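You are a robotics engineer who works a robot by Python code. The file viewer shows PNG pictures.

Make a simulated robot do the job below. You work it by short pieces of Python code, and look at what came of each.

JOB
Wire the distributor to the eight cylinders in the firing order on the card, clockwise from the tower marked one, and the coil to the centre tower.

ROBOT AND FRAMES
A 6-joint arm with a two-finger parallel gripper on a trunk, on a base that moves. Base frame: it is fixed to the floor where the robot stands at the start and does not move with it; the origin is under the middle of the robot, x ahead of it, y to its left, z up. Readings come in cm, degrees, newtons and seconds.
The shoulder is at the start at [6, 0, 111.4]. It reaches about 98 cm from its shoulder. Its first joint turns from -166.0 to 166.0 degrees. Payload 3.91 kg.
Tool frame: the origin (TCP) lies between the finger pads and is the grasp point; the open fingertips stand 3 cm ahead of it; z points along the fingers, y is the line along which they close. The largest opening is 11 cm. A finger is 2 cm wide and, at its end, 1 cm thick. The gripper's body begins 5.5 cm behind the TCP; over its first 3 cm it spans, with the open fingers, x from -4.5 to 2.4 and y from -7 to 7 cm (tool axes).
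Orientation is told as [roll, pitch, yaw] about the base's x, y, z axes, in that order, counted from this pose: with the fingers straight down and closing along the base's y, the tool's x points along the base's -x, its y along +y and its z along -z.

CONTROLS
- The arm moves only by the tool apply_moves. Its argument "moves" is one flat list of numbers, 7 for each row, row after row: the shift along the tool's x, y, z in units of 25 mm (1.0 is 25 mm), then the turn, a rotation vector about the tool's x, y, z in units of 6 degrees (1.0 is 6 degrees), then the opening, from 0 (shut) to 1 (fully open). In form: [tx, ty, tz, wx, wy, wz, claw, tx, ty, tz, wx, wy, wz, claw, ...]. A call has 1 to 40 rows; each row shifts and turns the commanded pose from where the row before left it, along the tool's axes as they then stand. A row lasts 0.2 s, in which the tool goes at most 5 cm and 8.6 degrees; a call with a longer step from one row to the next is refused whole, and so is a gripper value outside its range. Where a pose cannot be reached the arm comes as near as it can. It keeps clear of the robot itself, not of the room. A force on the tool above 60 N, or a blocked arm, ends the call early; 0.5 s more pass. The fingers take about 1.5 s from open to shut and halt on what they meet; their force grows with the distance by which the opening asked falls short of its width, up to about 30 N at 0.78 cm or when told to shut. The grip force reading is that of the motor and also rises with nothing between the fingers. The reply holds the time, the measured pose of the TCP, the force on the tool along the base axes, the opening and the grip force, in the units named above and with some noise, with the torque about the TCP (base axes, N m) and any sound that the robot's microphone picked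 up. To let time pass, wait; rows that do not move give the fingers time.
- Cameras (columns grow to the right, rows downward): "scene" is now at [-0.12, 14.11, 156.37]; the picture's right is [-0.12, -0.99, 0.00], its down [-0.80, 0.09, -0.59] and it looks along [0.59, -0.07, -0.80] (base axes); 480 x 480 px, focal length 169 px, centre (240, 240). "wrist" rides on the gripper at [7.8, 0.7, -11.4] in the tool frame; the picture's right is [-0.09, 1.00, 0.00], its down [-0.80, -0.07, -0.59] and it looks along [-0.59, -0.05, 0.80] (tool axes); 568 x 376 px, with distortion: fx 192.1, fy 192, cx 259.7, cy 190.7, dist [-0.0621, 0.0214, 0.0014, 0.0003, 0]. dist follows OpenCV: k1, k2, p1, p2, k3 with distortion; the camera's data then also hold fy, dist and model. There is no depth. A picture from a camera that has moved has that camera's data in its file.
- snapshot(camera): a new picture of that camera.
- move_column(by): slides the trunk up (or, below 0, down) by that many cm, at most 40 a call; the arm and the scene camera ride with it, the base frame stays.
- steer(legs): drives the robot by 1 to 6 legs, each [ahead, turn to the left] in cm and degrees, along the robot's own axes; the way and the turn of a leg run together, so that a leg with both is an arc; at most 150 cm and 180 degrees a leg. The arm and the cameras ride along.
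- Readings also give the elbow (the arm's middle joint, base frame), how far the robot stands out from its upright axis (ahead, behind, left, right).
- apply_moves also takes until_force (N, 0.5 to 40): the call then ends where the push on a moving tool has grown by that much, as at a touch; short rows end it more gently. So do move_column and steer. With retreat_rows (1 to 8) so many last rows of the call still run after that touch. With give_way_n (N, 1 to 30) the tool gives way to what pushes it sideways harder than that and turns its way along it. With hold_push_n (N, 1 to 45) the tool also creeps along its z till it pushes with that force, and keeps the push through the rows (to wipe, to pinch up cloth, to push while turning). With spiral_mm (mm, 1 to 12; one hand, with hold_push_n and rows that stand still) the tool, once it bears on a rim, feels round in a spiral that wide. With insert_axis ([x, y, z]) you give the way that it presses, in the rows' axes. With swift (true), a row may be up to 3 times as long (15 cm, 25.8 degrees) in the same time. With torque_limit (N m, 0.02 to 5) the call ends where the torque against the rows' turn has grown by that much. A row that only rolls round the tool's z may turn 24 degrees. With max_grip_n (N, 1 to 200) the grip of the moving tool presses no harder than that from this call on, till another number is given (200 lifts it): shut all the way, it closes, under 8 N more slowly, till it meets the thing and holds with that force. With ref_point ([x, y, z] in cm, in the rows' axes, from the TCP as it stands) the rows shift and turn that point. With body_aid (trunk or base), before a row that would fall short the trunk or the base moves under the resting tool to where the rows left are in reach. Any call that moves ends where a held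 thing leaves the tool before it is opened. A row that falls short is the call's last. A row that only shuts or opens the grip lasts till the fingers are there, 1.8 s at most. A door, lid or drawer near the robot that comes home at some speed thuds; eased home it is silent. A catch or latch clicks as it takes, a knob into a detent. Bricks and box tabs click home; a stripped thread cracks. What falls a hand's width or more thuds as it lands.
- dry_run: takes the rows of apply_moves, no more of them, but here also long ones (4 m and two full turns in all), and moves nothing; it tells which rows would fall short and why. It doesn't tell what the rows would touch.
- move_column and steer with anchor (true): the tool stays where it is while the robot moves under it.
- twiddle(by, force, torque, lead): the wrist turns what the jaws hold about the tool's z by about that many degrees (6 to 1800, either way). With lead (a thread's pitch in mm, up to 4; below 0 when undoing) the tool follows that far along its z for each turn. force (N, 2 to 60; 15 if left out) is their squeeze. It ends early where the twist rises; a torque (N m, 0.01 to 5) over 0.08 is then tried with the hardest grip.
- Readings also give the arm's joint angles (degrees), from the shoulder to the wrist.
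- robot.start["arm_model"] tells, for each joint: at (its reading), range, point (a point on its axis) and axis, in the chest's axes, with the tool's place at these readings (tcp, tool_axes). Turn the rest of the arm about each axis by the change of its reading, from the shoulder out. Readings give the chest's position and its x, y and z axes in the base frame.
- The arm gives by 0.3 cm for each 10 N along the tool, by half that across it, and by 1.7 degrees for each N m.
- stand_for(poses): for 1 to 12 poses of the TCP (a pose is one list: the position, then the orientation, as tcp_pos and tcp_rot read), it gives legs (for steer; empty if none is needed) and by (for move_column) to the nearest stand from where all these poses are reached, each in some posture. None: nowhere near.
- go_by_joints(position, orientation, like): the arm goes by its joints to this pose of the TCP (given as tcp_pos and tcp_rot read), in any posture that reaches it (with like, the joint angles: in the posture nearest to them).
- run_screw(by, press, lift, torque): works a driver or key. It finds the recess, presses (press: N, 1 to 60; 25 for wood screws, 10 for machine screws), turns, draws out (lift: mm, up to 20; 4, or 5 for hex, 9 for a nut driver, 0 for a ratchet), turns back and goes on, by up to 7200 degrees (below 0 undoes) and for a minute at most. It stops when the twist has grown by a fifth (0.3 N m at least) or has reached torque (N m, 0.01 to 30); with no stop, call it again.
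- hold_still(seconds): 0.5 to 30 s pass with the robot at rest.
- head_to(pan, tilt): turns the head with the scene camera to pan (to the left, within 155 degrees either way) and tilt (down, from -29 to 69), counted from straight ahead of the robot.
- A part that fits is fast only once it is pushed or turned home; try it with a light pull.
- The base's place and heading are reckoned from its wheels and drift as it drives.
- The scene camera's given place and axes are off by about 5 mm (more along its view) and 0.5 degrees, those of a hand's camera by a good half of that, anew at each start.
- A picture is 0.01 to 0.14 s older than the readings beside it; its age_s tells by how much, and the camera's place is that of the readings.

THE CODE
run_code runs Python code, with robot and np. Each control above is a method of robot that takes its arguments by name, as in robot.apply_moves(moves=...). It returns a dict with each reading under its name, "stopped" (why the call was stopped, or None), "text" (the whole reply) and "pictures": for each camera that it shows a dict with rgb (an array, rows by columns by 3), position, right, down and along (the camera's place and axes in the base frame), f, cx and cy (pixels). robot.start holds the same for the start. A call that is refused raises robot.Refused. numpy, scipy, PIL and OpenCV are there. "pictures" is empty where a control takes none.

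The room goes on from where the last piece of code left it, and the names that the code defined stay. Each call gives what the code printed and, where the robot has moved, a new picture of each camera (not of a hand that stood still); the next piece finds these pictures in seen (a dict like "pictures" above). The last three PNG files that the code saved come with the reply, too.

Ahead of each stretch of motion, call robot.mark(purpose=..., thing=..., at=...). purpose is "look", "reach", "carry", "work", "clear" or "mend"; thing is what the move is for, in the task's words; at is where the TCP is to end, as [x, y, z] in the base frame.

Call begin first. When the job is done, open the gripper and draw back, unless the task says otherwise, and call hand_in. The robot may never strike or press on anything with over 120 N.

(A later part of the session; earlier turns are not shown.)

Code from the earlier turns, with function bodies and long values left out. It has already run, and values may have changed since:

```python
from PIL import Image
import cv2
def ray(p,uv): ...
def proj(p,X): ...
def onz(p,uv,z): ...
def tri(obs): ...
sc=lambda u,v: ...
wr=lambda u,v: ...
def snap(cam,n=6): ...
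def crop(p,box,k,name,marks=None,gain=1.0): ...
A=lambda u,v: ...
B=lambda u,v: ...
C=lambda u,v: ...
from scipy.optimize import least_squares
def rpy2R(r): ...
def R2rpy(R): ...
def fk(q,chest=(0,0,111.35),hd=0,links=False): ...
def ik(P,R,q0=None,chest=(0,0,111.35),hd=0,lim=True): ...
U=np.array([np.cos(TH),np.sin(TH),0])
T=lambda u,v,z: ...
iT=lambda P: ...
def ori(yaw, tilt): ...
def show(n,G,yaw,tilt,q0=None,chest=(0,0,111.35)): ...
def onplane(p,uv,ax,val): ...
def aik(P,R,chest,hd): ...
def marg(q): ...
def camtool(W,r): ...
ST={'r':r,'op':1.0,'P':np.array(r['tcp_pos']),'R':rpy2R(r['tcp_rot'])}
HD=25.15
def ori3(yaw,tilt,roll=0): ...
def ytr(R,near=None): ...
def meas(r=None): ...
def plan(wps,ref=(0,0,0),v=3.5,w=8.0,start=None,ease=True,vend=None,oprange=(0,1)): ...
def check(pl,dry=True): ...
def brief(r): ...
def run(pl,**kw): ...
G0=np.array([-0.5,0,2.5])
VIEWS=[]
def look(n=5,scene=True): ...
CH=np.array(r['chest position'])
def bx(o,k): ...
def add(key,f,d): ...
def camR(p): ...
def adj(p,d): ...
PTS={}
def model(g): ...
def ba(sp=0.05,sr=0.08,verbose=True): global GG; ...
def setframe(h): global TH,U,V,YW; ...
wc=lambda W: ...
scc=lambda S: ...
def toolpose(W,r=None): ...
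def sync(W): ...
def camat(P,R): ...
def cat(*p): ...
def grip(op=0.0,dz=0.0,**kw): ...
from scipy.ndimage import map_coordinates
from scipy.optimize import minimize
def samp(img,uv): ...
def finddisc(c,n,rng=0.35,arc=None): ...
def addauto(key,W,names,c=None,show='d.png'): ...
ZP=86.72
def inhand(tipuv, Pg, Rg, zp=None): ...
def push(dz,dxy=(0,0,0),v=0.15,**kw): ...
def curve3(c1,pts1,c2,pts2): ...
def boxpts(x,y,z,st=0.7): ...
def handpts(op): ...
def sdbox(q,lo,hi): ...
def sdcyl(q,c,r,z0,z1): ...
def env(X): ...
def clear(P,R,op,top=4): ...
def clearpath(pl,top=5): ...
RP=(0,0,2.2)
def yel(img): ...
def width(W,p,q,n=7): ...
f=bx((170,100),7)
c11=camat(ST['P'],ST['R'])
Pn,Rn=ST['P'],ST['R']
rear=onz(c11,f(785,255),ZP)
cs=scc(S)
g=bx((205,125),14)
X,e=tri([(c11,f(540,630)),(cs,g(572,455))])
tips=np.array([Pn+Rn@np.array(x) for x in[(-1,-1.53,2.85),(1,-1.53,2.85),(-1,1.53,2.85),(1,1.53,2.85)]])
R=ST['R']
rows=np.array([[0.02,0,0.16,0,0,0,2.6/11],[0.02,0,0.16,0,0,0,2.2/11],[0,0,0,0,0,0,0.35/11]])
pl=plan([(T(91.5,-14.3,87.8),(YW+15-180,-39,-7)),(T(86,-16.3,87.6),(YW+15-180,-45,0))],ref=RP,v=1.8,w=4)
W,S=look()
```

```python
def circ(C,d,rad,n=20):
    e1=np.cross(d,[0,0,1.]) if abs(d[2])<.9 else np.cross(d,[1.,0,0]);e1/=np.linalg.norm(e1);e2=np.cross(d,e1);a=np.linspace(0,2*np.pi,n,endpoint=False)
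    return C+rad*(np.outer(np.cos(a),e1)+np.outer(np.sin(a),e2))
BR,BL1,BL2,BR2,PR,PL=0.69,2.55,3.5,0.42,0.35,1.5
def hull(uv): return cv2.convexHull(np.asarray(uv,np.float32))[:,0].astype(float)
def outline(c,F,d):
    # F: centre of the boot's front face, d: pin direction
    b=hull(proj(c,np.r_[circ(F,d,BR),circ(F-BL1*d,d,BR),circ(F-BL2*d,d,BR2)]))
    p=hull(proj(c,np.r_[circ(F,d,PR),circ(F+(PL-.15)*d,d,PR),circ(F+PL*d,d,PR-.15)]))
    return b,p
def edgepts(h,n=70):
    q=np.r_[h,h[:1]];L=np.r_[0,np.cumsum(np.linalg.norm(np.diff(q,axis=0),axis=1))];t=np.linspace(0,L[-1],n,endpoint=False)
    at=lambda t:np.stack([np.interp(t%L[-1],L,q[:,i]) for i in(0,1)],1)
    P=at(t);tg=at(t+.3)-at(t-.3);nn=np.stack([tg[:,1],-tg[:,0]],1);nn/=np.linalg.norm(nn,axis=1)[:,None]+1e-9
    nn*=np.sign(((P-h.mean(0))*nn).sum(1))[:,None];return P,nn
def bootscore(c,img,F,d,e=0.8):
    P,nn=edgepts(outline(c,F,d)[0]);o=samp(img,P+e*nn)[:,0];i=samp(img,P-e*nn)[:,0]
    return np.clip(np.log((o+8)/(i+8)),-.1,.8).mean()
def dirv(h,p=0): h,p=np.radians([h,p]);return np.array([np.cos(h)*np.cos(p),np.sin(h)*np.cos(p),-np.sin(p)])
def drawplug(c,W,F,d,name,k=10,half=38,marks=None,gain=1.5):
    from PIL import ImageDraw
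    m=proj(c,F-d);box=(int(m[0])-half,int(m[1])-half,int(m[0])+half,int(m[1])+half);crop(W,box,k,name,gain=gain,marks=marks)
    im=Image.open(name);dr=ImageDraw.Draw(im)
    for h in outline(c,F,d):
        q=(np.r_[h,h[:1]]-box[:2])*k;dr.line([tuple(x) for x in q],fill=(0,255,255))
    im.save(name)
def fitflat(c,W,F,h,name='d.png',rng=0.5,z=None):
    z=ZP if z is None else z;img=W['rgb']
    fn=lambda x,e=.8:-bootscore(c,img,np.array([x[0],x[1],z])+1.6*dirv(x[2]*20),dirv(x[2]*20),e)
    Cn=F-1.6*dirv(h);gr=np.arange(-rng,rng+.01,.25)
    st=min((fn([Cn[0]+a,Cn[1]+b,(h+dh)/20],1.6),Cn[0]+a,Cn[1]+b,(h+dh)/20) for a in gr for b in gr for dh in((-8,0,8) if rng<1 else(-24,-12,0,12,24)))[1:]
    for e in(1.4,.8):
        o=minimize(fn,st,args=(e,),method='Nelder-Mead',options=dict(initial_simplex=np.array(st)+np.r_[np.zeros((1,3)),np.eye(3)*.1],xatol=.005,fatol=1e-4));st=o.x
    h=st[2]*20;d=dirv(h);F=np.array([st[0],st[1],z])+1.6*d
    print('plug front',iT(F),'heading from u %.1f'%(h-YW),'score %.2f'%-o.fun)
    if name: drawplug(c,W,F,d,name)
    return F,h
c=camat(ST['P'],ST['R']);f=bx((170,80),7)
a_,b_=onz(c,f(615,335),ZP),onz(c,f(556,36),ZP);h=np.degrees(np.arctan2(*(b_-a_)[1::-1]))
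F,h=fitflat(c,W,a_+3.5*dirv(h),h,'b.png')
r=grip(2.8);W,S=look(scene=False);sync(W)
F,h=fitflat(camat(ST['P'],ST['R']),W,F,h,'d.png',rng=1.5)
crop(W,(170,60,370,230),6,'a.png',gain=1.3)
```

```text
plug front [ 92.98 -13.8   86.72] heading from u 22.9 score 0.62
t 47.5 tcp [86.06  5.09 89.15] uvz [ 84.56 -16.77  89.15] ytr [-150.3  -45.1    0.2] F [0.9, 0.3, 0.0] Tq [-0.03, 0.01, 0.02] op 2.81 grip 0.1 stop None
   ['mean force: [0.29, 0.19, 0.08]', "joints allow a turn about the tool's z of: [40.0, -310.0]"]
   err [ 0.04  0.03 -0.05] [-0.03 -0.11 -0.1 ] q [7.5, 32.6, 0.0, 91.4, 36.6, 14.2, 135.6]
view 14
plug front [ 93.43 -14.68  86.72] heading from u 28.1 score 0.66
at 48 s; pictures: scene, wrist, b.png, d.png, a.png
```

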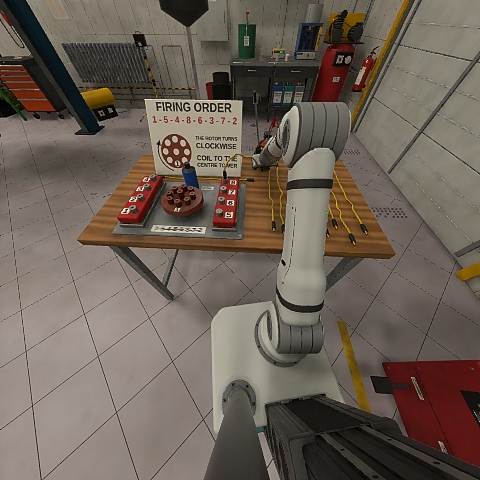

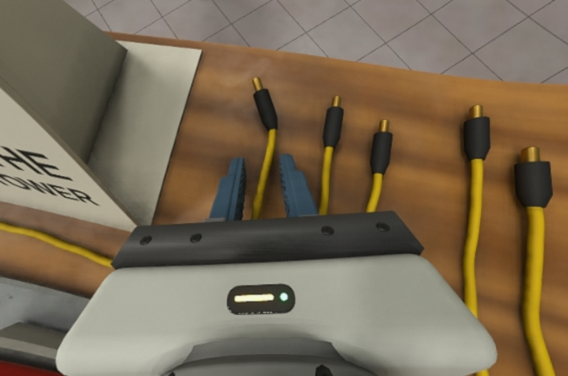

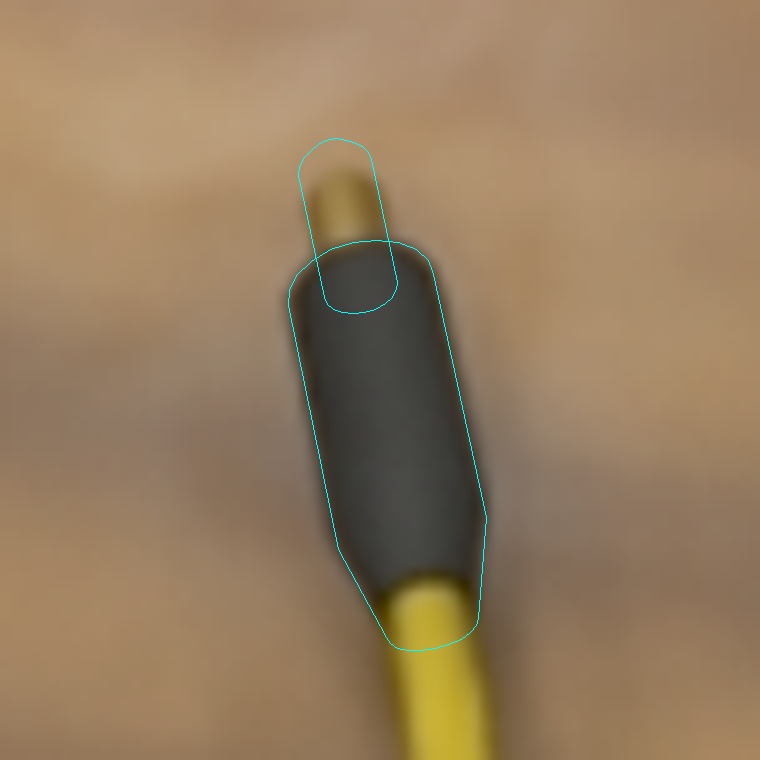

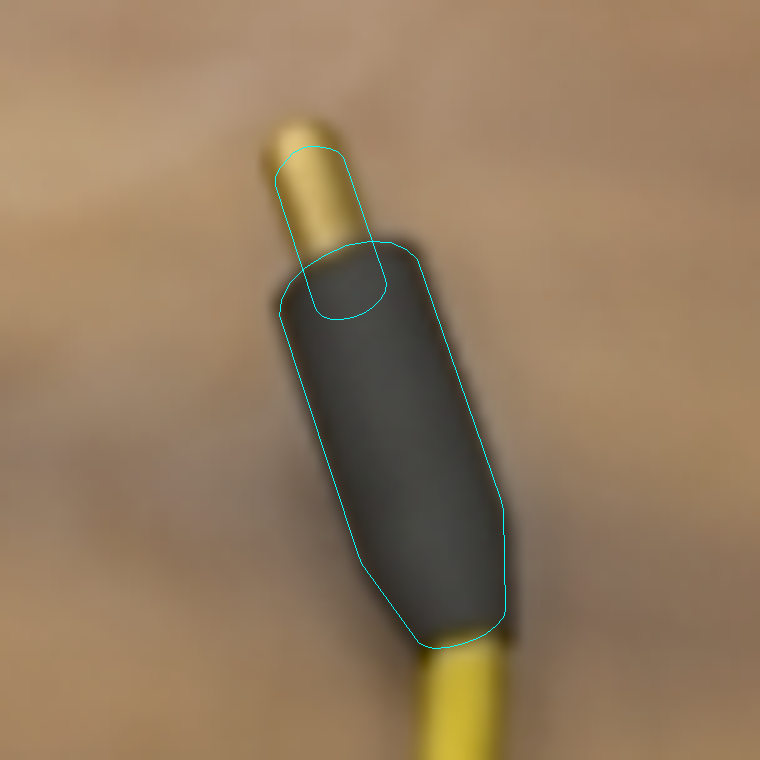

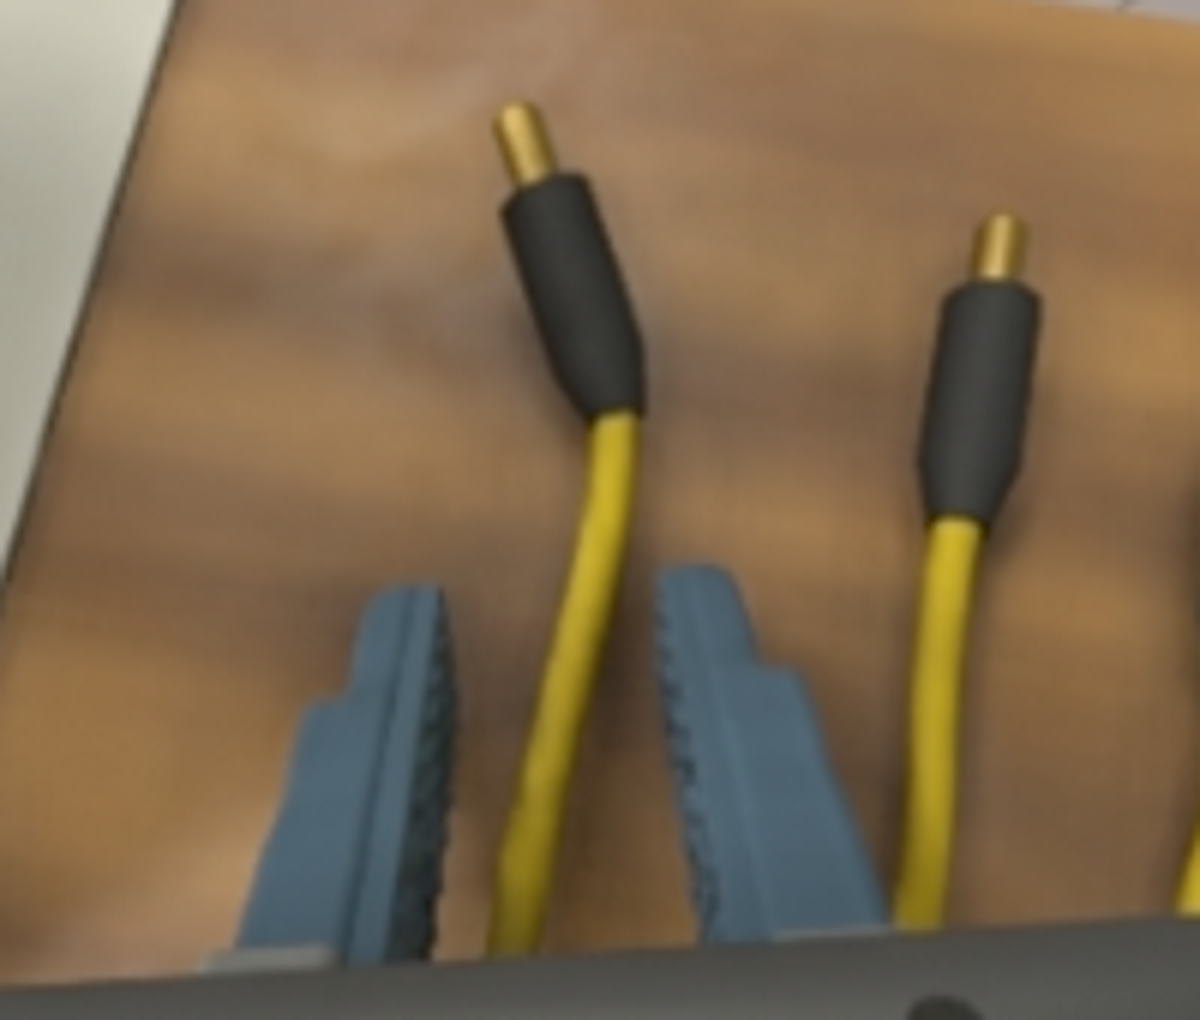

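```python
from scipy.ndimage import gaussian_filter
DIM=np.array([0.70,2.55,3.5,0.42,0.35,1.55,0.2])
def outline(c,F,d,D=None):
    br,l1,l2,br2,pr,pl_,rt=DIM if D is None else D
    b=hull(proj(c,np.r_[circ(F,d,br,32),circ(F-l1*d,d,br,32),circ(F-l2*d,d,br2,32)]))
    p=hull(proj(c,np.r_[circ(F,d,pr,24),circ(F+(pl_-rt)*d,d,pr,24),circ(F+(pl_-.3*rt)*d,d,pr-.3*rt,24),circ(F+pl_*d,d,max(pr-rt,.01),24)]))
    return b,p
def chans(W):
    a=W['rgb'].astype(float);return a[...,0]*.6+a[...,1]*.4,(a[...,1]-a[...,2])/(a[...,1]+a[...,2]+10)*200
def s1(ch,uv): return map_coordinates(ch,[uv[...,1]-.5,uv[...,0]-.5],order=3,mode='nearest',prefilter=False)
def edges(c,W,F,d,held=False,sr=2.0):
    """measured edge points (px) near the model outline: list of (kind, point)"""
    if '_ch' not in W: W['_ch']=chans(W)
    L,Y=W['_ch'];b,p=outline(c,F,d);f0=proj(c,F);ax=proj(c,F+d)-f0;sc_=np.linalg.norm(ax);ax/=sc_;out=[];o=np.arange(-sr-1.5,sr+1.51,.1)
    for kind,h,ch,sg,n in((0,b,L,1,90),(1,p,Y,-1,40)):
        P,nn=edgepts(h,n);t=(P-f0)@ax/sc_;al=nn@ax
        if kind==0:
            ok=al>-.6
            if held: ok&=(t>-.45)|(t<-2.75)
        else: ok=np.array([cv2.pointPolygonTest(b.astype(np.float32),tuple(map(float,x)),True)<-2.0 for x in P])
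        for x,n_ in zip(P[ok],nn[ok]):
            pr=sg*s1(ch,x+o[:,None]*n_);g=pr[10:]-pr[:-10];oo=o[5:-5];m=np.abs(oo)<=sr;i=np.argmax(np.where(m,g,-1e9))
            if g[i]>(6 if kind==0 else 3) and abs(oo[i])<sr-.05: out.append((kind,x+oo[i]*n_))
    return out
def sdist(h,X):
    a=h;b=np.roll(h,-1,0);e=b-a;k=np.linalg.norm(e,axis=1)>1e-4;a,e=a[k],e[k];n=np.stack([e[:,1],-e[:,0]],1);n/=np.linalg.norm(n,axis=1)[:,None];n*=np.sign(((a-h.mean(0))*n).sum(1))[:,None]
    return (np.einsum('ijk,jk->ij',X[:,None]-a[None],n)).max(1)
def eres(c,E,F,d,D=None):
    hs=outline(c,F,d,D);return np.concatenate([sdist(hs[k],np.array([e[1] for e in E if e[0]==k])) for k in(0,1) if any(e[0]==k for e in E)])
def restz(p):
    # height of the front face's centre when the plug touches the bench at pitch p (pin down > 0)
    br,l1,l2,br2,pr,pl_,rt=DIM;p=np.radians(p);sn,cs_=np.sin(p),np.cos(p)
    return ZP-.7+max(.7*cs_,.7*cs_-l1*sn,br2*cs_-l2*sn,(pl_-rt)*sn+(pr-rt)*cs_+rt)
def fitplug(views,F,h,p=0,contact=True,name='d.png',pfix=None,it=4):
    x=np.r_[F,h,p]
    for k in range(it):
        Es=[edges(c,W,x[:3],dirv(*x[3:]),sr=3 if k==0 else 1.6) for c,W in views]
        def f(x):
            e=[eres(c,E,x[:3],dirv(*x[3:]))/.35 for (c,W),E in zip(views,Es)]
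            if contact: e.append([(x[2]-restz(x[4]))/.02])
            if pfix is not None: e.append([(x[4]-pfix)/.1])
            return np.concatenate(e)
        o=least_squares(f,x,loss='soft_l1',x_scale=[.1,.1,.1,2,2],diff_step=1e-4 if False else None,jac=lambda x:np.stack([(f(x+dx)-f(x-dx))/(2*dx.sum()) for dx in np.diag([.01,.01,.01,.3,.3])],1));x=o.x
    print('plug front',iT(x[:3]),'heading from u %.1f pitch %.1f'%(x[3]-YW,x[4]),'rms %.2f'%(np.sqrt((o.fun**2).mean())*.35),[len(E) for E in Es])
    if name: drawplug(*views[-1],x[:3],dirv(*x[3:]),name,marks=None)
    return x[:3],x[3],x[4],Es
def vcam(i): v=VIEWS[i];return camat(*toolpose(v['W'],v['r'])),v['W']
tests=[]
for i,Fu,hh in[(1,(44.92,-17.83),180),(2,(44.92,-17.83),180),(3,(44.92,-17.83),180)]:
    tests.append((vcam(i),T(*Fu,ZP),YW+hh))
c,Wv=vcam(14)
for a,b in[((330,146),(337,96)),((379,173),(385,120)),((476,159),(476,105))]:
    a_,b_=onz(c,a,ZP),onz(c,b,ZP);hh=np.degrees(np.arctan2(*(b_-a_)[1::-1]));tests.append(((c,Wv),a_+3.5*dirv(hh),hh))
c,Wv=vcam(3)
for a,b in[((178,193),(180,137)),((63,232),(65,178))]:
    a_,b_=onz(c,a,ZP),onz(c,b,ZP);hh=np.degrees(np.arctan2(*(b_-a_)[1::-1]));tests.append(((c,Wv),a_+3.5*dirv(hh),hh))
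for rep in range(2):
    fits=[fitplug([v],F_,h_,pfix=0,name=None) for v,F_,h_ in tests]
    tests=[(t[0],f_[0],f_[1]) for t,f_ in zip(tests,fits)]
    def fd(x): return np.concatenate([eres(t[0][0],f_[3][0],np.r_[x[7+3*i:9+3*i],ZP],dirv(x[9+3*i]),x[:7]) for i,(t,f_) in enumerate(zip(tests,fits))]+[[(x[2]-3.5)*5]])
    x0=np.r_[DIM,np.concatenate([[f_[0][0],f_[0][1],f_[1]] for f_ in fits])];stp=np.r_[[.01]*7,[.01,.01,.3]*len(fits)]
    o=least_squares(fd,x0,loss='soft_l1',f_scale=.3,x_scale=stp,jac=lambda x:np.stack([(fd(x+dx)-fd(x-dx))/(2*dx.sum()) for dx in np.diag(stp)],1));DIM=o.x[:7];print('DIM',DIM)
print('free pitch on flat plugs')
for v,F_,h_ in tests: fitplug([v],F_,h_,name=None)
print('target');F,h,p,_=fitplug([vcam(14)],F,h,-5)
```

```text
plug front [ 45.08 -17.82  86.8 ] heading from u 179.4 pitch 0.0 rms 0.33 [108]
plug front [ 45.13 -17.84  87.04] heading from u 179.4 pitch 0.0 rms 0.59 [107]
plug front [ 45.17 -17.87  86.99] heading from u 179.5 pitch 0.0 rms 0.55 [106]
plug front [ 92.59 -21.5   87.22] heading from u 0.2 pitch 0.0 rms 0.89 [104]
plug front [ 91.13 -25.8   87.2 ] heading from u -1.1 pitch 0.0 rms 0.88 [103]
plug front [ 93.89 -33.33  87.25] heading from u 2.9 pitch 0.1 rms 0.97 [101]
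plug front [ 44.75 -24.94  87.1 ] heading from u -181.3 pitch 0.0 rms 0.69 [107]
plug front [ 47.59 -35.64  87.17] heading from u -176.8 pitch 0.0 rms 0.83 [104]
DIM [0.74 2.56 3.62 0.44 0.37 1.6  0.34]
plug front [ 45.05 -17.83  86.72] heading from u 179.4 pitch -0.0 rms 0.17 [107]
plug front [ 45.02 -17.85  86.72] heading from u 179.4 pitch -0.0 rms 0.14 [106]
plug front [ 45.06 -17.87  86.71] heading from u 179.5 pitch 0.0 rms 0.16 [106]
plug front [ 92.92 -21.62  86.73] heading from u 0.2 pitch -0.0 rms 0.16 [102]
plug front [ 91.4  -26.04  86.73] heading from u -1.0 pitch -0.0 rms 0.14 [102]
plug front [ 94.29 -33.86  86.72] heading from u 3.0 pitch -0.0 rms 0.17 [101]
plug front [ 44.59 -25.12  86.72] heading from u -181.3 pitch -0.0 rms 0.17 [106]
plug front [ 47.49 -36.18  86.72] heading from u -176.8 pitch -0.0 rms 0.20 [103]
DIM [0.74 2.55 3.59 0.45 0.37 1.6  0.35]
free pitch on flat plugs
plug front [ 45.05 -17.83  86.73] heading from u 179.4 pitch -0.4 rms 0.16 [107]
plug front [ 45.02 -17.85  86.72] heading from u 179.4 pitch -0.2 rms 0.14 [106]
plug front [ 45.06 -17.87  86.7 ] heading from u 179.5 pitch 1.4 rms 0.15 [107]
plug front [ 92.91 -21.61  86.75] heading from u 0.3 pitch -0.4 rms 0.15 [102]
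plug front [ 91.4  -26.04  86.73] heading from u -1.0 pitch -0.2 rms 0.14 [103]
plug front [ 94.3  -33.86  86.72] heading from u 3.0 pitch 0.0 rms 0.17 [101]
plug front [ 44.59 -25.11  86.74] heading from u -181.5 pitch -0.5 rms 0.17 [106]
plug front [ 47.49 -36.18  86.72] heading from u -176.9 pitch -0.0 rms 0.20 [103]
target
plug front [ 93.21 -14.71  87.17] heading from u 30.0 pitch -10.4 rms 0.14 [105]
at 48 s; pictures: d.png
```

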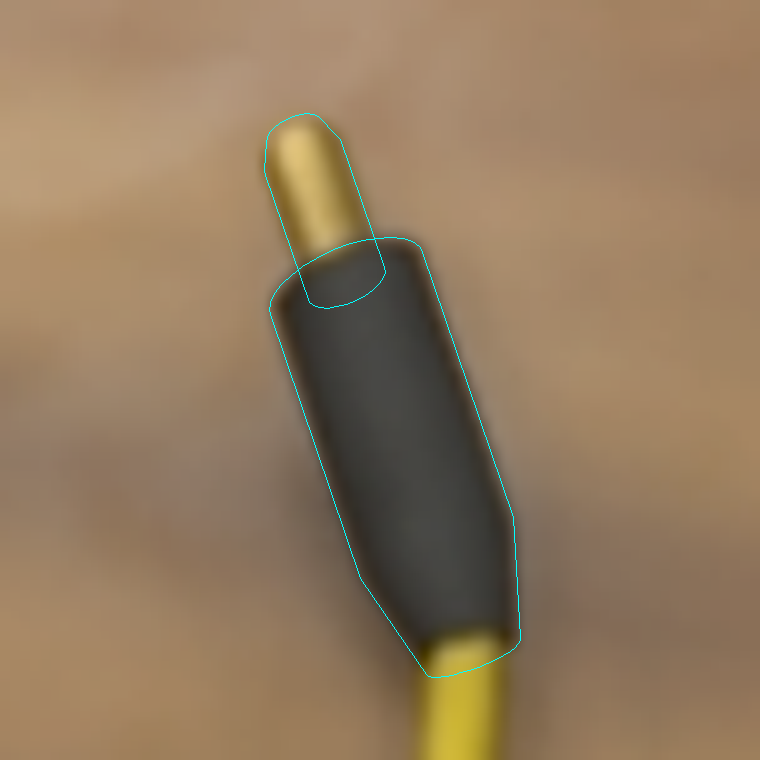

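```python
ZG=86.68
robot.mark(purpose='reach',thing='free plug of the lead from cylinder 8',at=T(90.2,-16.4,88.7).tolist())
G=F-1.85*dirv(h,p);G[2]=ZG
pl=plan([(G-1.5*dirv(h-10)+[0,0,.6],(h-4-180,-49),2.8),(G,(h-180,-50),2.8)],ref=G0,v=1.5,w=5);check(pl,False);clearpath(pl)
r=run(pl);W,S=look(scene=False);sync(W)
F,h,p,_=fitplug([vcam(-1)],F,h,p)
print('G0',iT(ST['P']+ST['R']@G0),'wanted',iT(F-1.85*dirv(h,p)))
```

```text
6 rows; q min [  8.  34.  77.  41.  15. 103.] max [ 11.  42.  90.  59.  27. 130.] maxstep [ 1.  2.  3.  8.  3. 10.]
clear [(0.04, 'tip', 'table', 5), (1.84, 'finger', 'table', 5), (2.76, 'body', 'table', 5), (5.04, 'body', 'card', 0), (5.41, 'tip', 'card', 5)]
t 49.1 tcp [91.33  6.83 88.75] uvz [ 90.1  -16.41  88.75] ytr [-135.5  -50.1    0.1] F [-0.6, -0.1, 0.0] Tq [0.01, 0.0, -0.03] op 2.81 grip 0.0 stop None
   ["joints allow a turn about the tool's z of: [70.0, -270.0]"]
   err [-0.15 -0.03  0.08] [ 0.02 -0.12 -0.11] q [11.1, 41.7, 0.0, 77.9, 59.4, 27.0, 102.7]
view 15
plug front [ 92.77 -15.07  87.18] heading from u 21.9 pitch -10.6 rms 0.69 [11]
G0 [ 91.5  -15.53  86.71] wanted [ 91.08 -15.75  86.84]
at 49 s; pictures: scene, wrist, d.png
```

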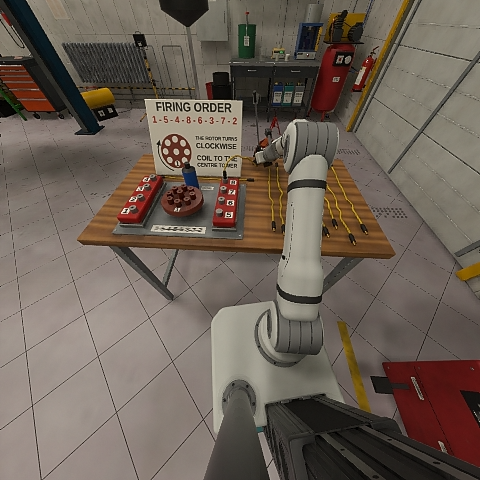

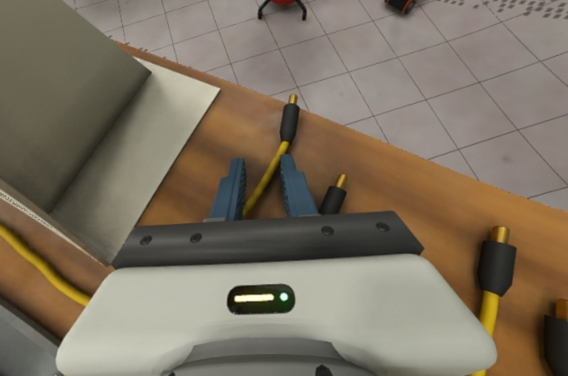

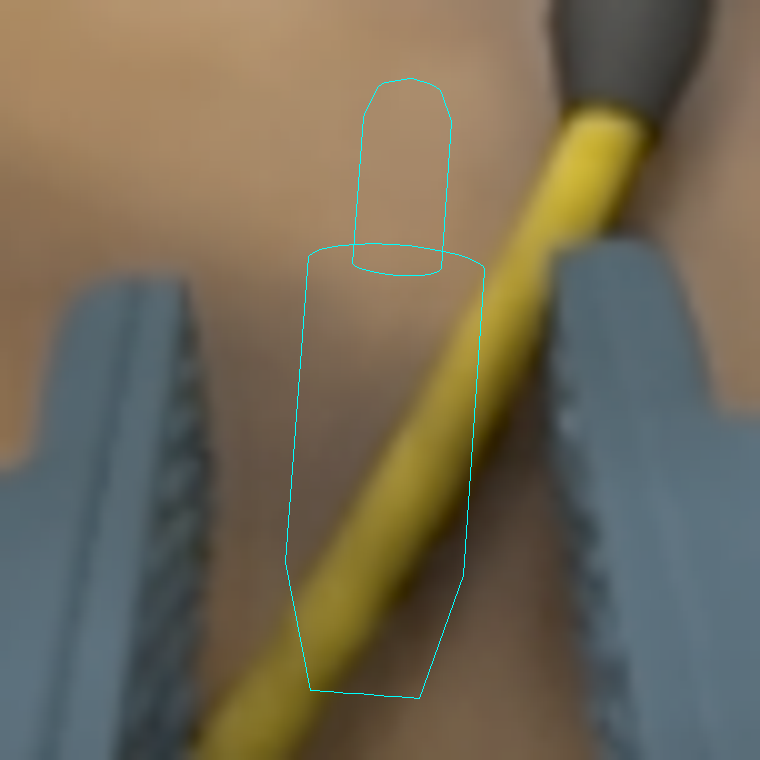

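```python
def initplug(c,rear,tip):
    a_,b_=onz(c,rear,ZP),onz(c,tip,ZP);hh=np.degrees(np.arctan2(*(b_-a_)[1::-1]));return (a_+b_)/2+(3.59-2.6)*dirv(hh),hh
c,Wv=vcam(-1);F,h=initplug(c,(286,142),(294,95));F,h,p,_=fitplug([vcam(-1)],F,h,0)
S=snap('scene',10);crop(S,(205,125,305,195),13,'b.png',gain=1.4)
for t in(25,30,35):
    R=ori3(h-180,-t);P=F-1.85*dirv(h)-R@G0;print(t,aik(P,R,CH,HD),clear(P,R,3.0,4))
for t in(55,60,65):
    R=ori3(YW,t);P=PTS['T4']+[0,0,1.9]-R@G0;print(t,aik(P,R,CH,HD),clear(P,R,2.5,4))
```

```text
plug front [ 98.26 -15.08  86.72] heading from u 16.9 pitch 3.0 rms 0.19 [99]
25 [  6.48  65.45  22.62   5.84  67.58 166.08] [(0.14, 'tip', 'table'), (2.68, 'finger', 'table'), (2.69, 'body', 'card'), (5.15, 'finger', 'card')]
30 [  6.8   57.83  39.22   8.11  53.88 163.74] [(0.12, 'tip', 'table'), (2.54, 'finger', 'table'), (2.91, 'body', 'card'), (5.22, 'finger', 'card')]
35 [  7.11  53.64  48.99  11.17  43.67 160.76] [(0.1, 'tip', 'table'), (2.39, 'finger', 'table'), (3.12, 'body', 'card'), (4.97, 'body', 'table')]
55 [-47.02  16.   107.59 -71.24  46.9  105.65] [(0.57, 'tip', 'T4'), (0.79, 'tip', 'TC'), (1.1, 'tip', 'T5'), (1.26, 'finger', 'TC')]
60 [-48.09  16.51 109.87 -79.64  48.75 113.87] [(0.51, 'tip', 'T4'), (0.66, 'tip', 'TC'), (0.97, 'tip', 'T5'), (1.01, 'finger', 'TC')]
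65 [-49.03  17.33 111.92 -87.3   51.48 121.41] [(0.46, 'tip', 'T4'), (0.55, 'tip', 'TC'), (0.77, 'finger', 'TC'), (0.86, 'tip', 'T5')]
at 49 s; pictures: d.png, b.png
```

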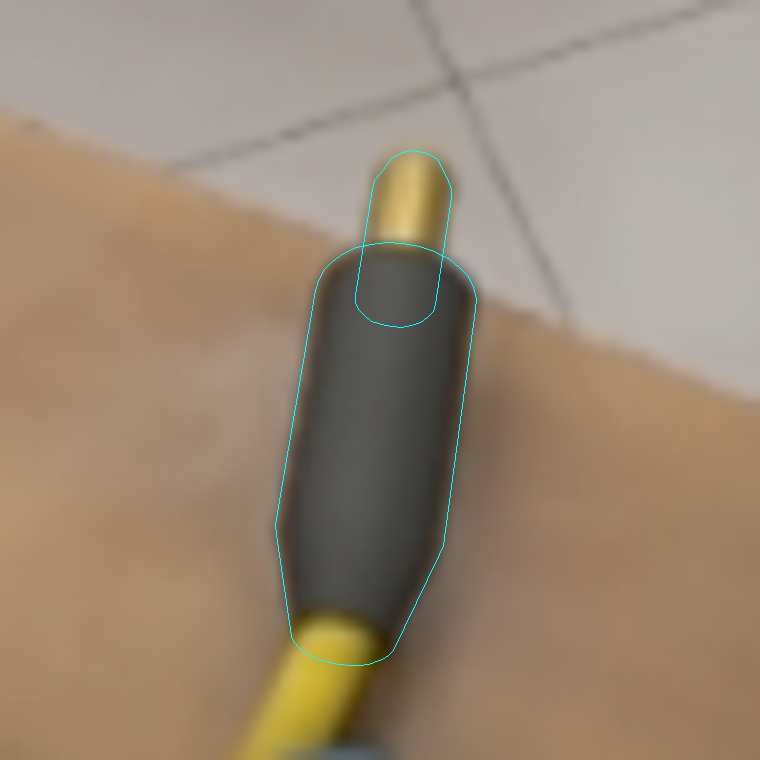

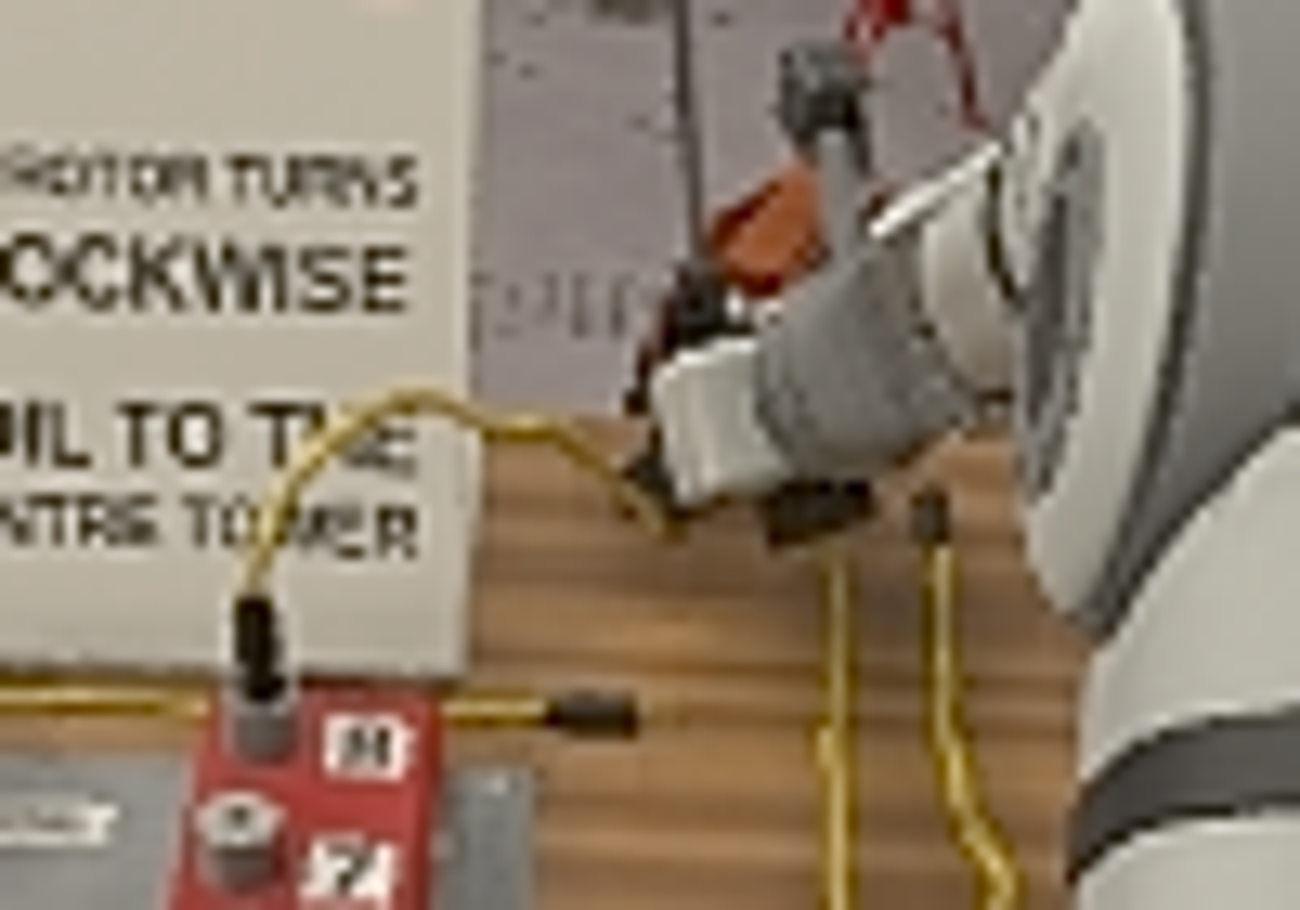

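```python
robot.mark(purpose='mend',thing='free plug of the lead from cylinder 8, from above',at=T(95.5,-16,89.2).tolist())
g=ST['P']+ST['R']@G0;G=F-1.85*dirv(h);G[2]=ZG
pl=plan([(g+[0,0,2.2]-.3*U,(h+8-180,-40),3.0),(G+[0,0,2.6],(h-180,-33),3.0)],ref=G0,v=2.0,w=6);check(pl,False);clearpath(pl)
r=run(pl);W,S=look();sync(W)
crop(W,(170,80,370,230),6,'a.png',gain=1.3);crop(S,(205,125,305,195),13,'b.png',gain=1.4)
F2,h2,p2,_=fitplug([vcam(-1)],F,h,p)
```

```text
7 rows; q min [  7.  41.  42.   9.  28. 113.] max [ 11.  55.  76.  50.  51. 163.] maxstep [ 1.  4.  8. 16.  6. 17.]
clear [(0.69, 'tip', 'table', 0), (2.58, 'finger', 'table', 0), (3.04, 'body', 'card', 6), (3.77, 'body', 'table', 0), (5.18, 'tip', 'card', 2)]
t 51.3 tcp [96.58  8.65 91.68] uvz [ 95.64 -15.97  91.68] ytr [-148.4  -32.7   -0.1] F [0.7, -1.0, 0.0] Tq [0.0, 0.02, -0.01] op 2.96 grip 0.1 stop None
   ["joints allow a turn about the tool's z of: [10.0, -330.0]"]
   err [ 0.07 -0.06  0.03] [-0.09  0.3   0.03] q [7.0, 54.7, 0.0, 42.4, 9.3, 51.4, 163.0]
view 16
plug front [ 98.53 -14.93  88.81] heading from u 16.2 pitch -43.3 rms 0.32 [26]
at 51 s; pictures: scene, wrist, a.png, b.png, d.png
```

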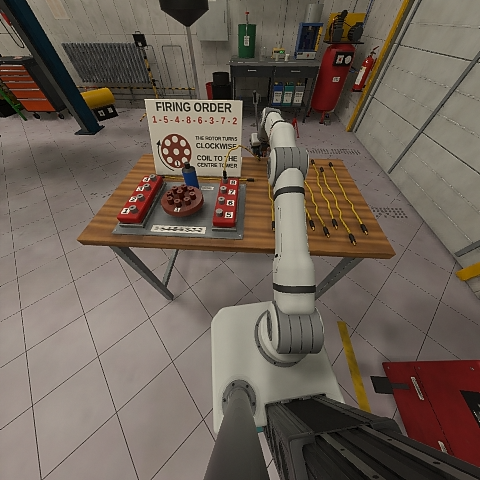

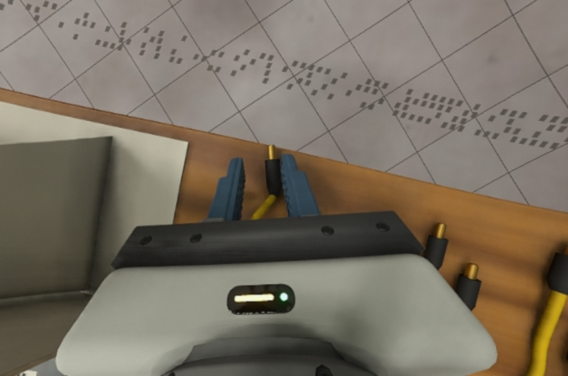

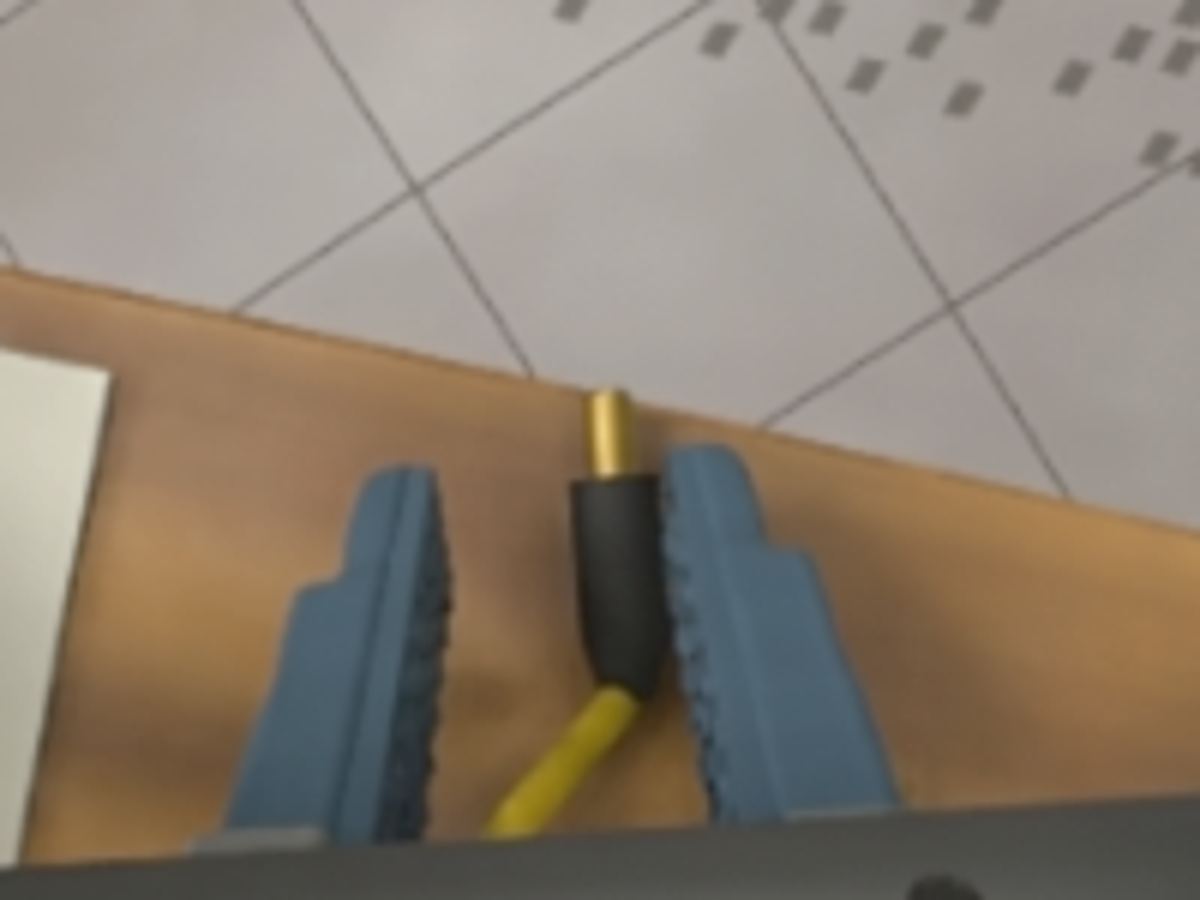

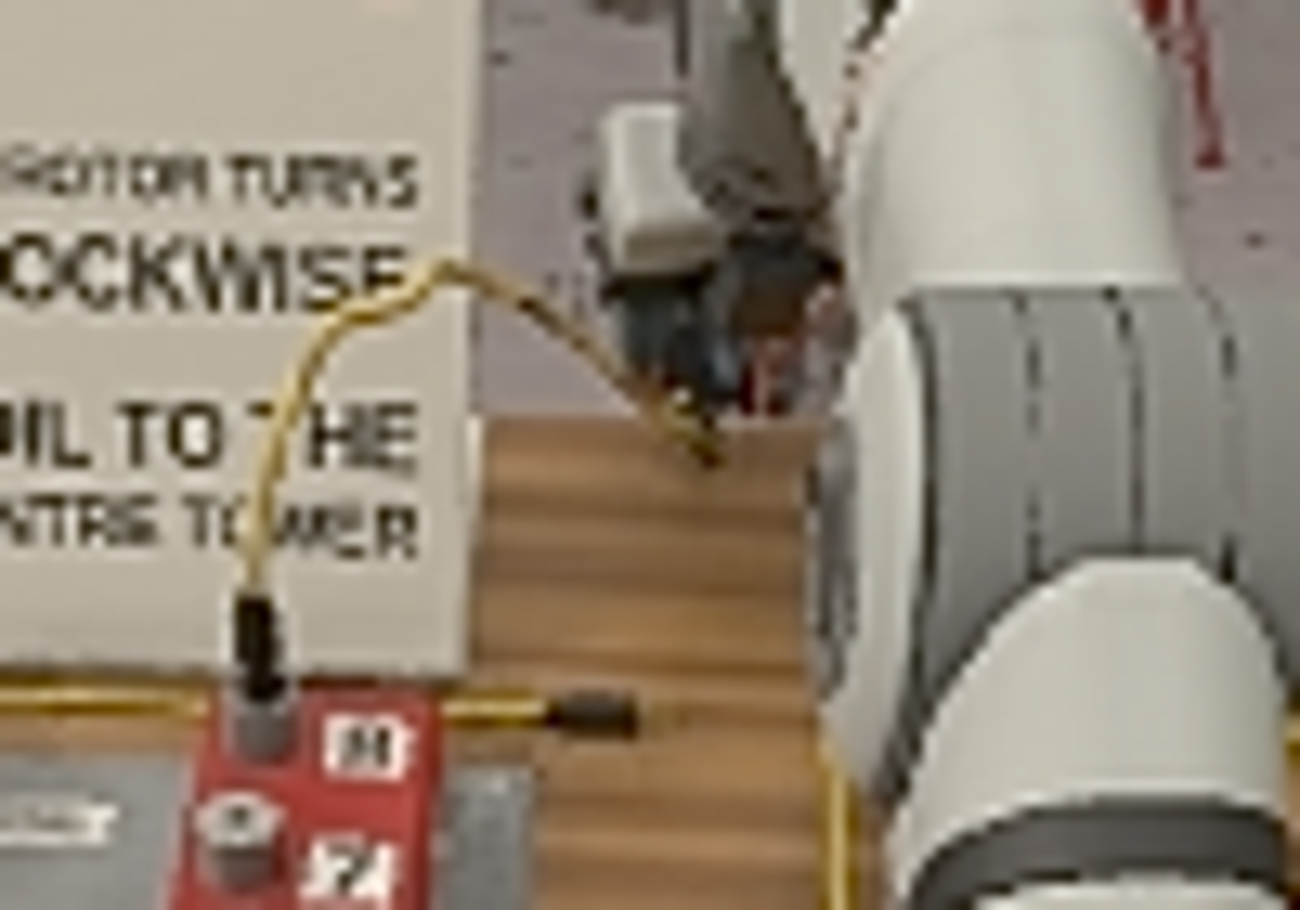

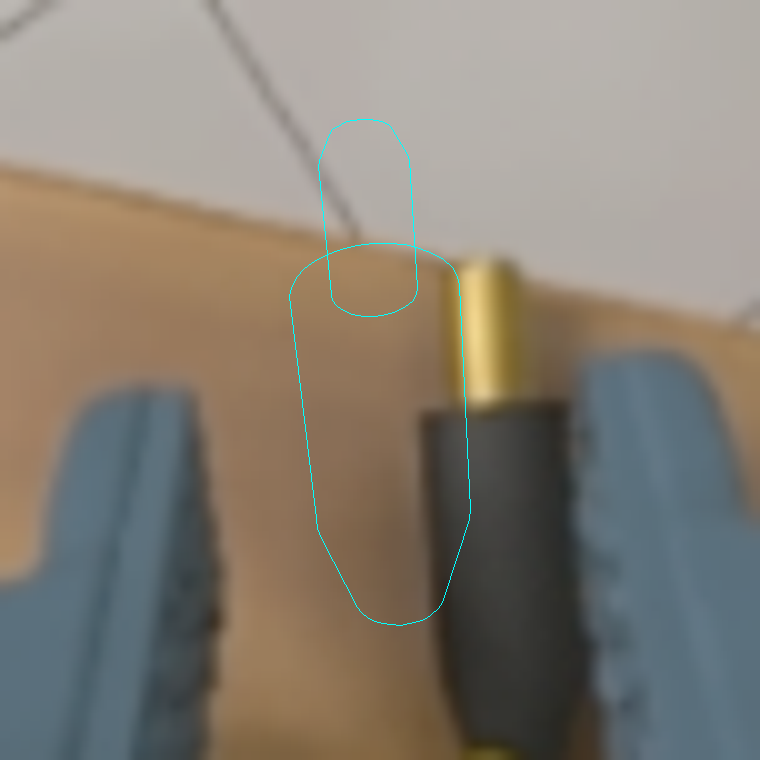

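```python
c,Wv=vcam(-1);f=bx((170,80),6);F,h=initplug(c,f(625,695),f(606,390));F,h,p,_=fitplug([vcam(-1)],F,h,0,name='b.png')
G=F-1.7*dirv(h);G[2]=ZG+.03
pl=plan([(G+[0,0,1.4],(h-180,-33),3.0),(G,(h-180,-33),3.0)],ref=G0,v=1.2,w=6);check(pl,False);clearpath(pl)
r=run(pl);W,S=look(scene=False);sync(W)
crop(W,(190,110,350,230),7,'a.png',gain=1.3)
```

```text
plug front [ 97.87 -16.15  86.73] heading from u 18.7 pitch 7.7 rms 0.39 [102]
5 rows; q min [  7.  54.  43.  10.  48. 158.] max [  8.  55.  46.  12.  51. 162.] maxstep [1. 0. 2. 1. 1. 2.]
clear [(0.1, 'tip', 'table', 4), (2.45, 'finger', 'table', 4), (3.46, 'body', 'card', 0), (5.24, 'body', 'table', 4), (5.66, 'finger', 'card', 0)]
t 52.5 tcp [96.71  7.63 89.13] uvz [ 95.51 -16.99  89.13] ytr [-146.7  -32.8   -0.2] F [0.0, 0.0, 0.3] Tq [0.02, 0.02, 0.0] op 2.96 grip 0.0 stop None
   ["joints allow a turn about the tool's z of: [10.0, -330.0]"]
   err [0.14 0.04 0.05] [0.03 0.26 0.  ] q [8.2, 54.8, 0.0, 46.1, 12.0, 47.9, 158.2]
view 17
at 53 s; pictures: scene, wrist, b.png, a.png
```

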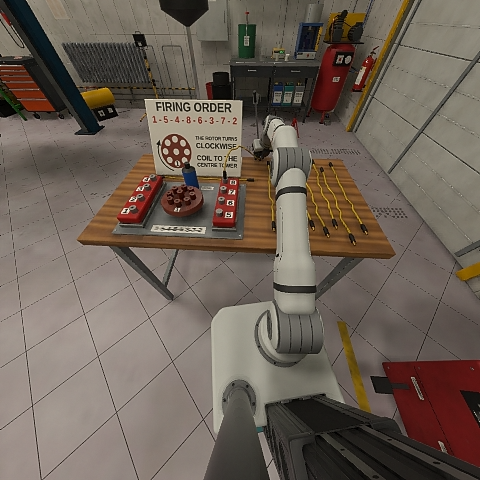

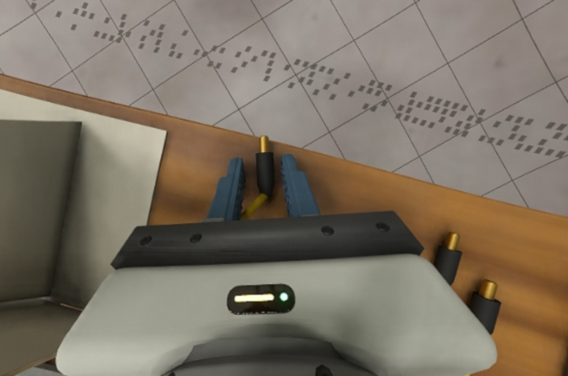

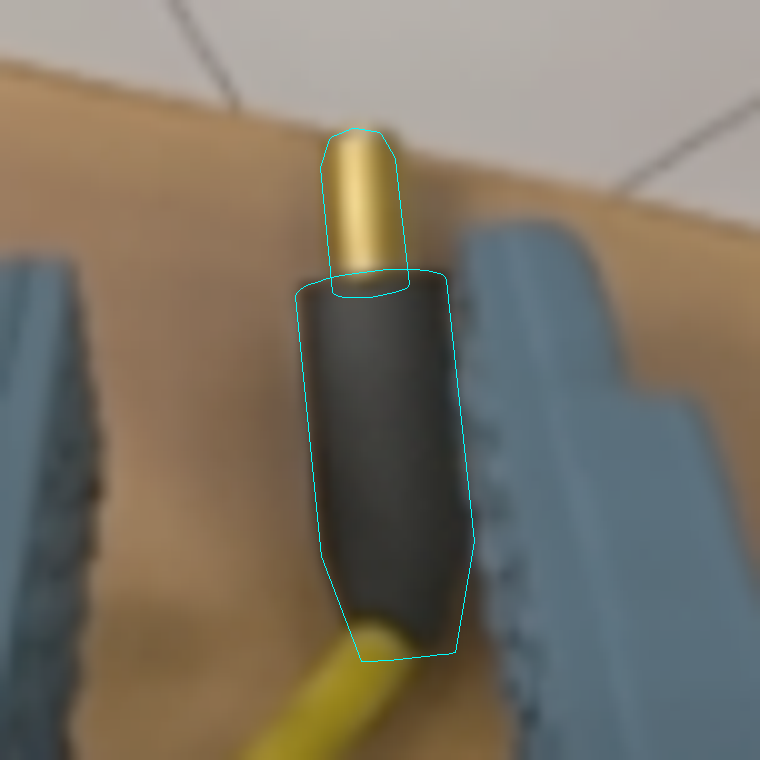

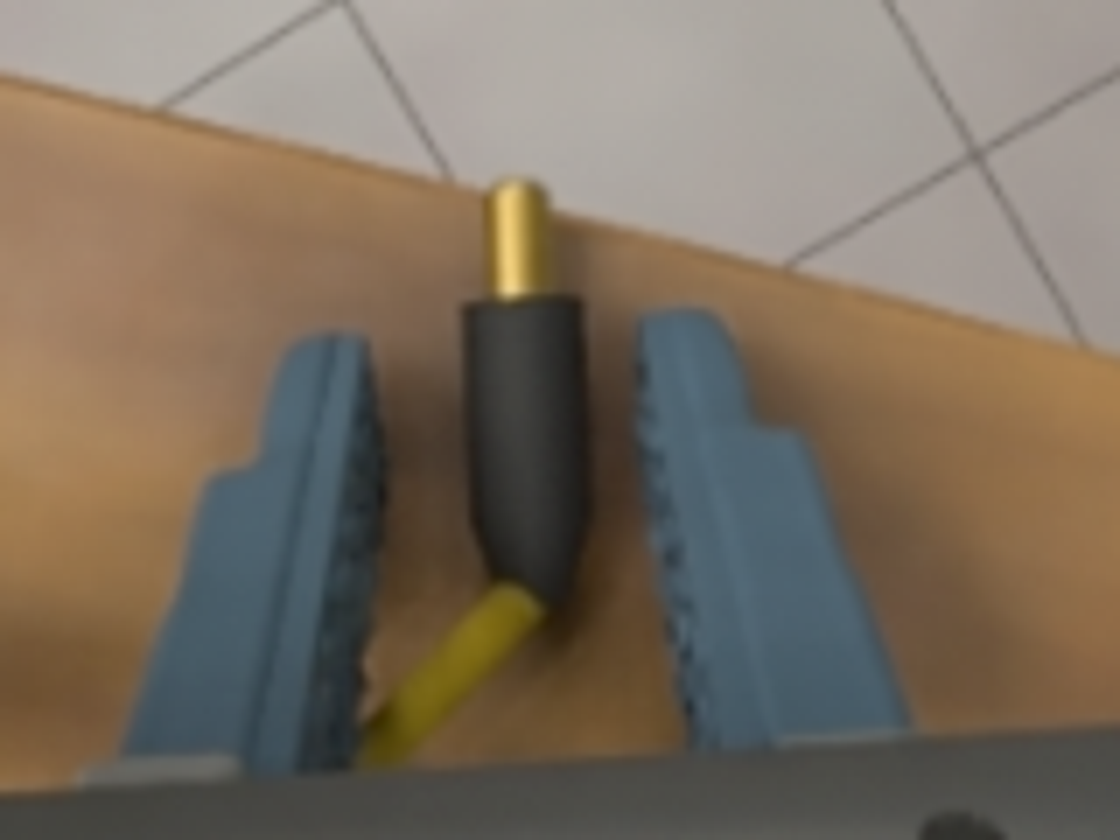

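```python
c,Wv=vcam(-1);f=bx((190,110),7);F,h=initplug(c,f(535,605),f(517,178));F,h,p,_=fitplug([vcam(-1)],F,h,0,name='b.png')
g=ST['P']+ST['R']@G0;G=F-1.92*dirv(h);G[2]=ZG;print('g',iT(g),'G',iT(G))
def closeat(G):
    R=ST['R'];dl=G-(ST['P']+R@G0)
    rows=np.array([np.r_[R.T@dl/2.5,0,0,0,max(ST['op']-.35/11,0)],np.r_[0,0,0,0,0,0,0]])
    return run(dict(rows=rows,ps=[(ST['P']+dl,R)]*2,yaw=ST['yaw']))
r=closeat(G);W,S=look(scene=False);sync(W)
crop(W,(220,110,310,225),9,'a.png',gain=1.5)
```

```text
plug front [ 97.99 -16.36  86.71] heading from u 18.1 pitch 6.4 rms 0.23 [103]
g [ 96.39 -16.66  86.74] G [ 96.17 -16.95  86.68]
t 53.4 tcp [96.49  7.41 89.05] uvz [ 95.24 -17.15  89.05] ytr [-146.7  -32.8   -0.2] F [0.2, -0.3, 0.7] Tq [0.01, 0.03, -0.01] op 1.35 grip 29.6 stop None
   ["joints allow a turn about the tool's z of: [10.0, -330.0]"]
   err [-0.07  0.09 -0.  ] [-0.02  0.04  0.04] q [8.3, 54.1, 0.0, 47.4, 12.2, 47.3, 157.8]
view 18
at 53 s; pictures: scene, wrist, b.png, a.png
```

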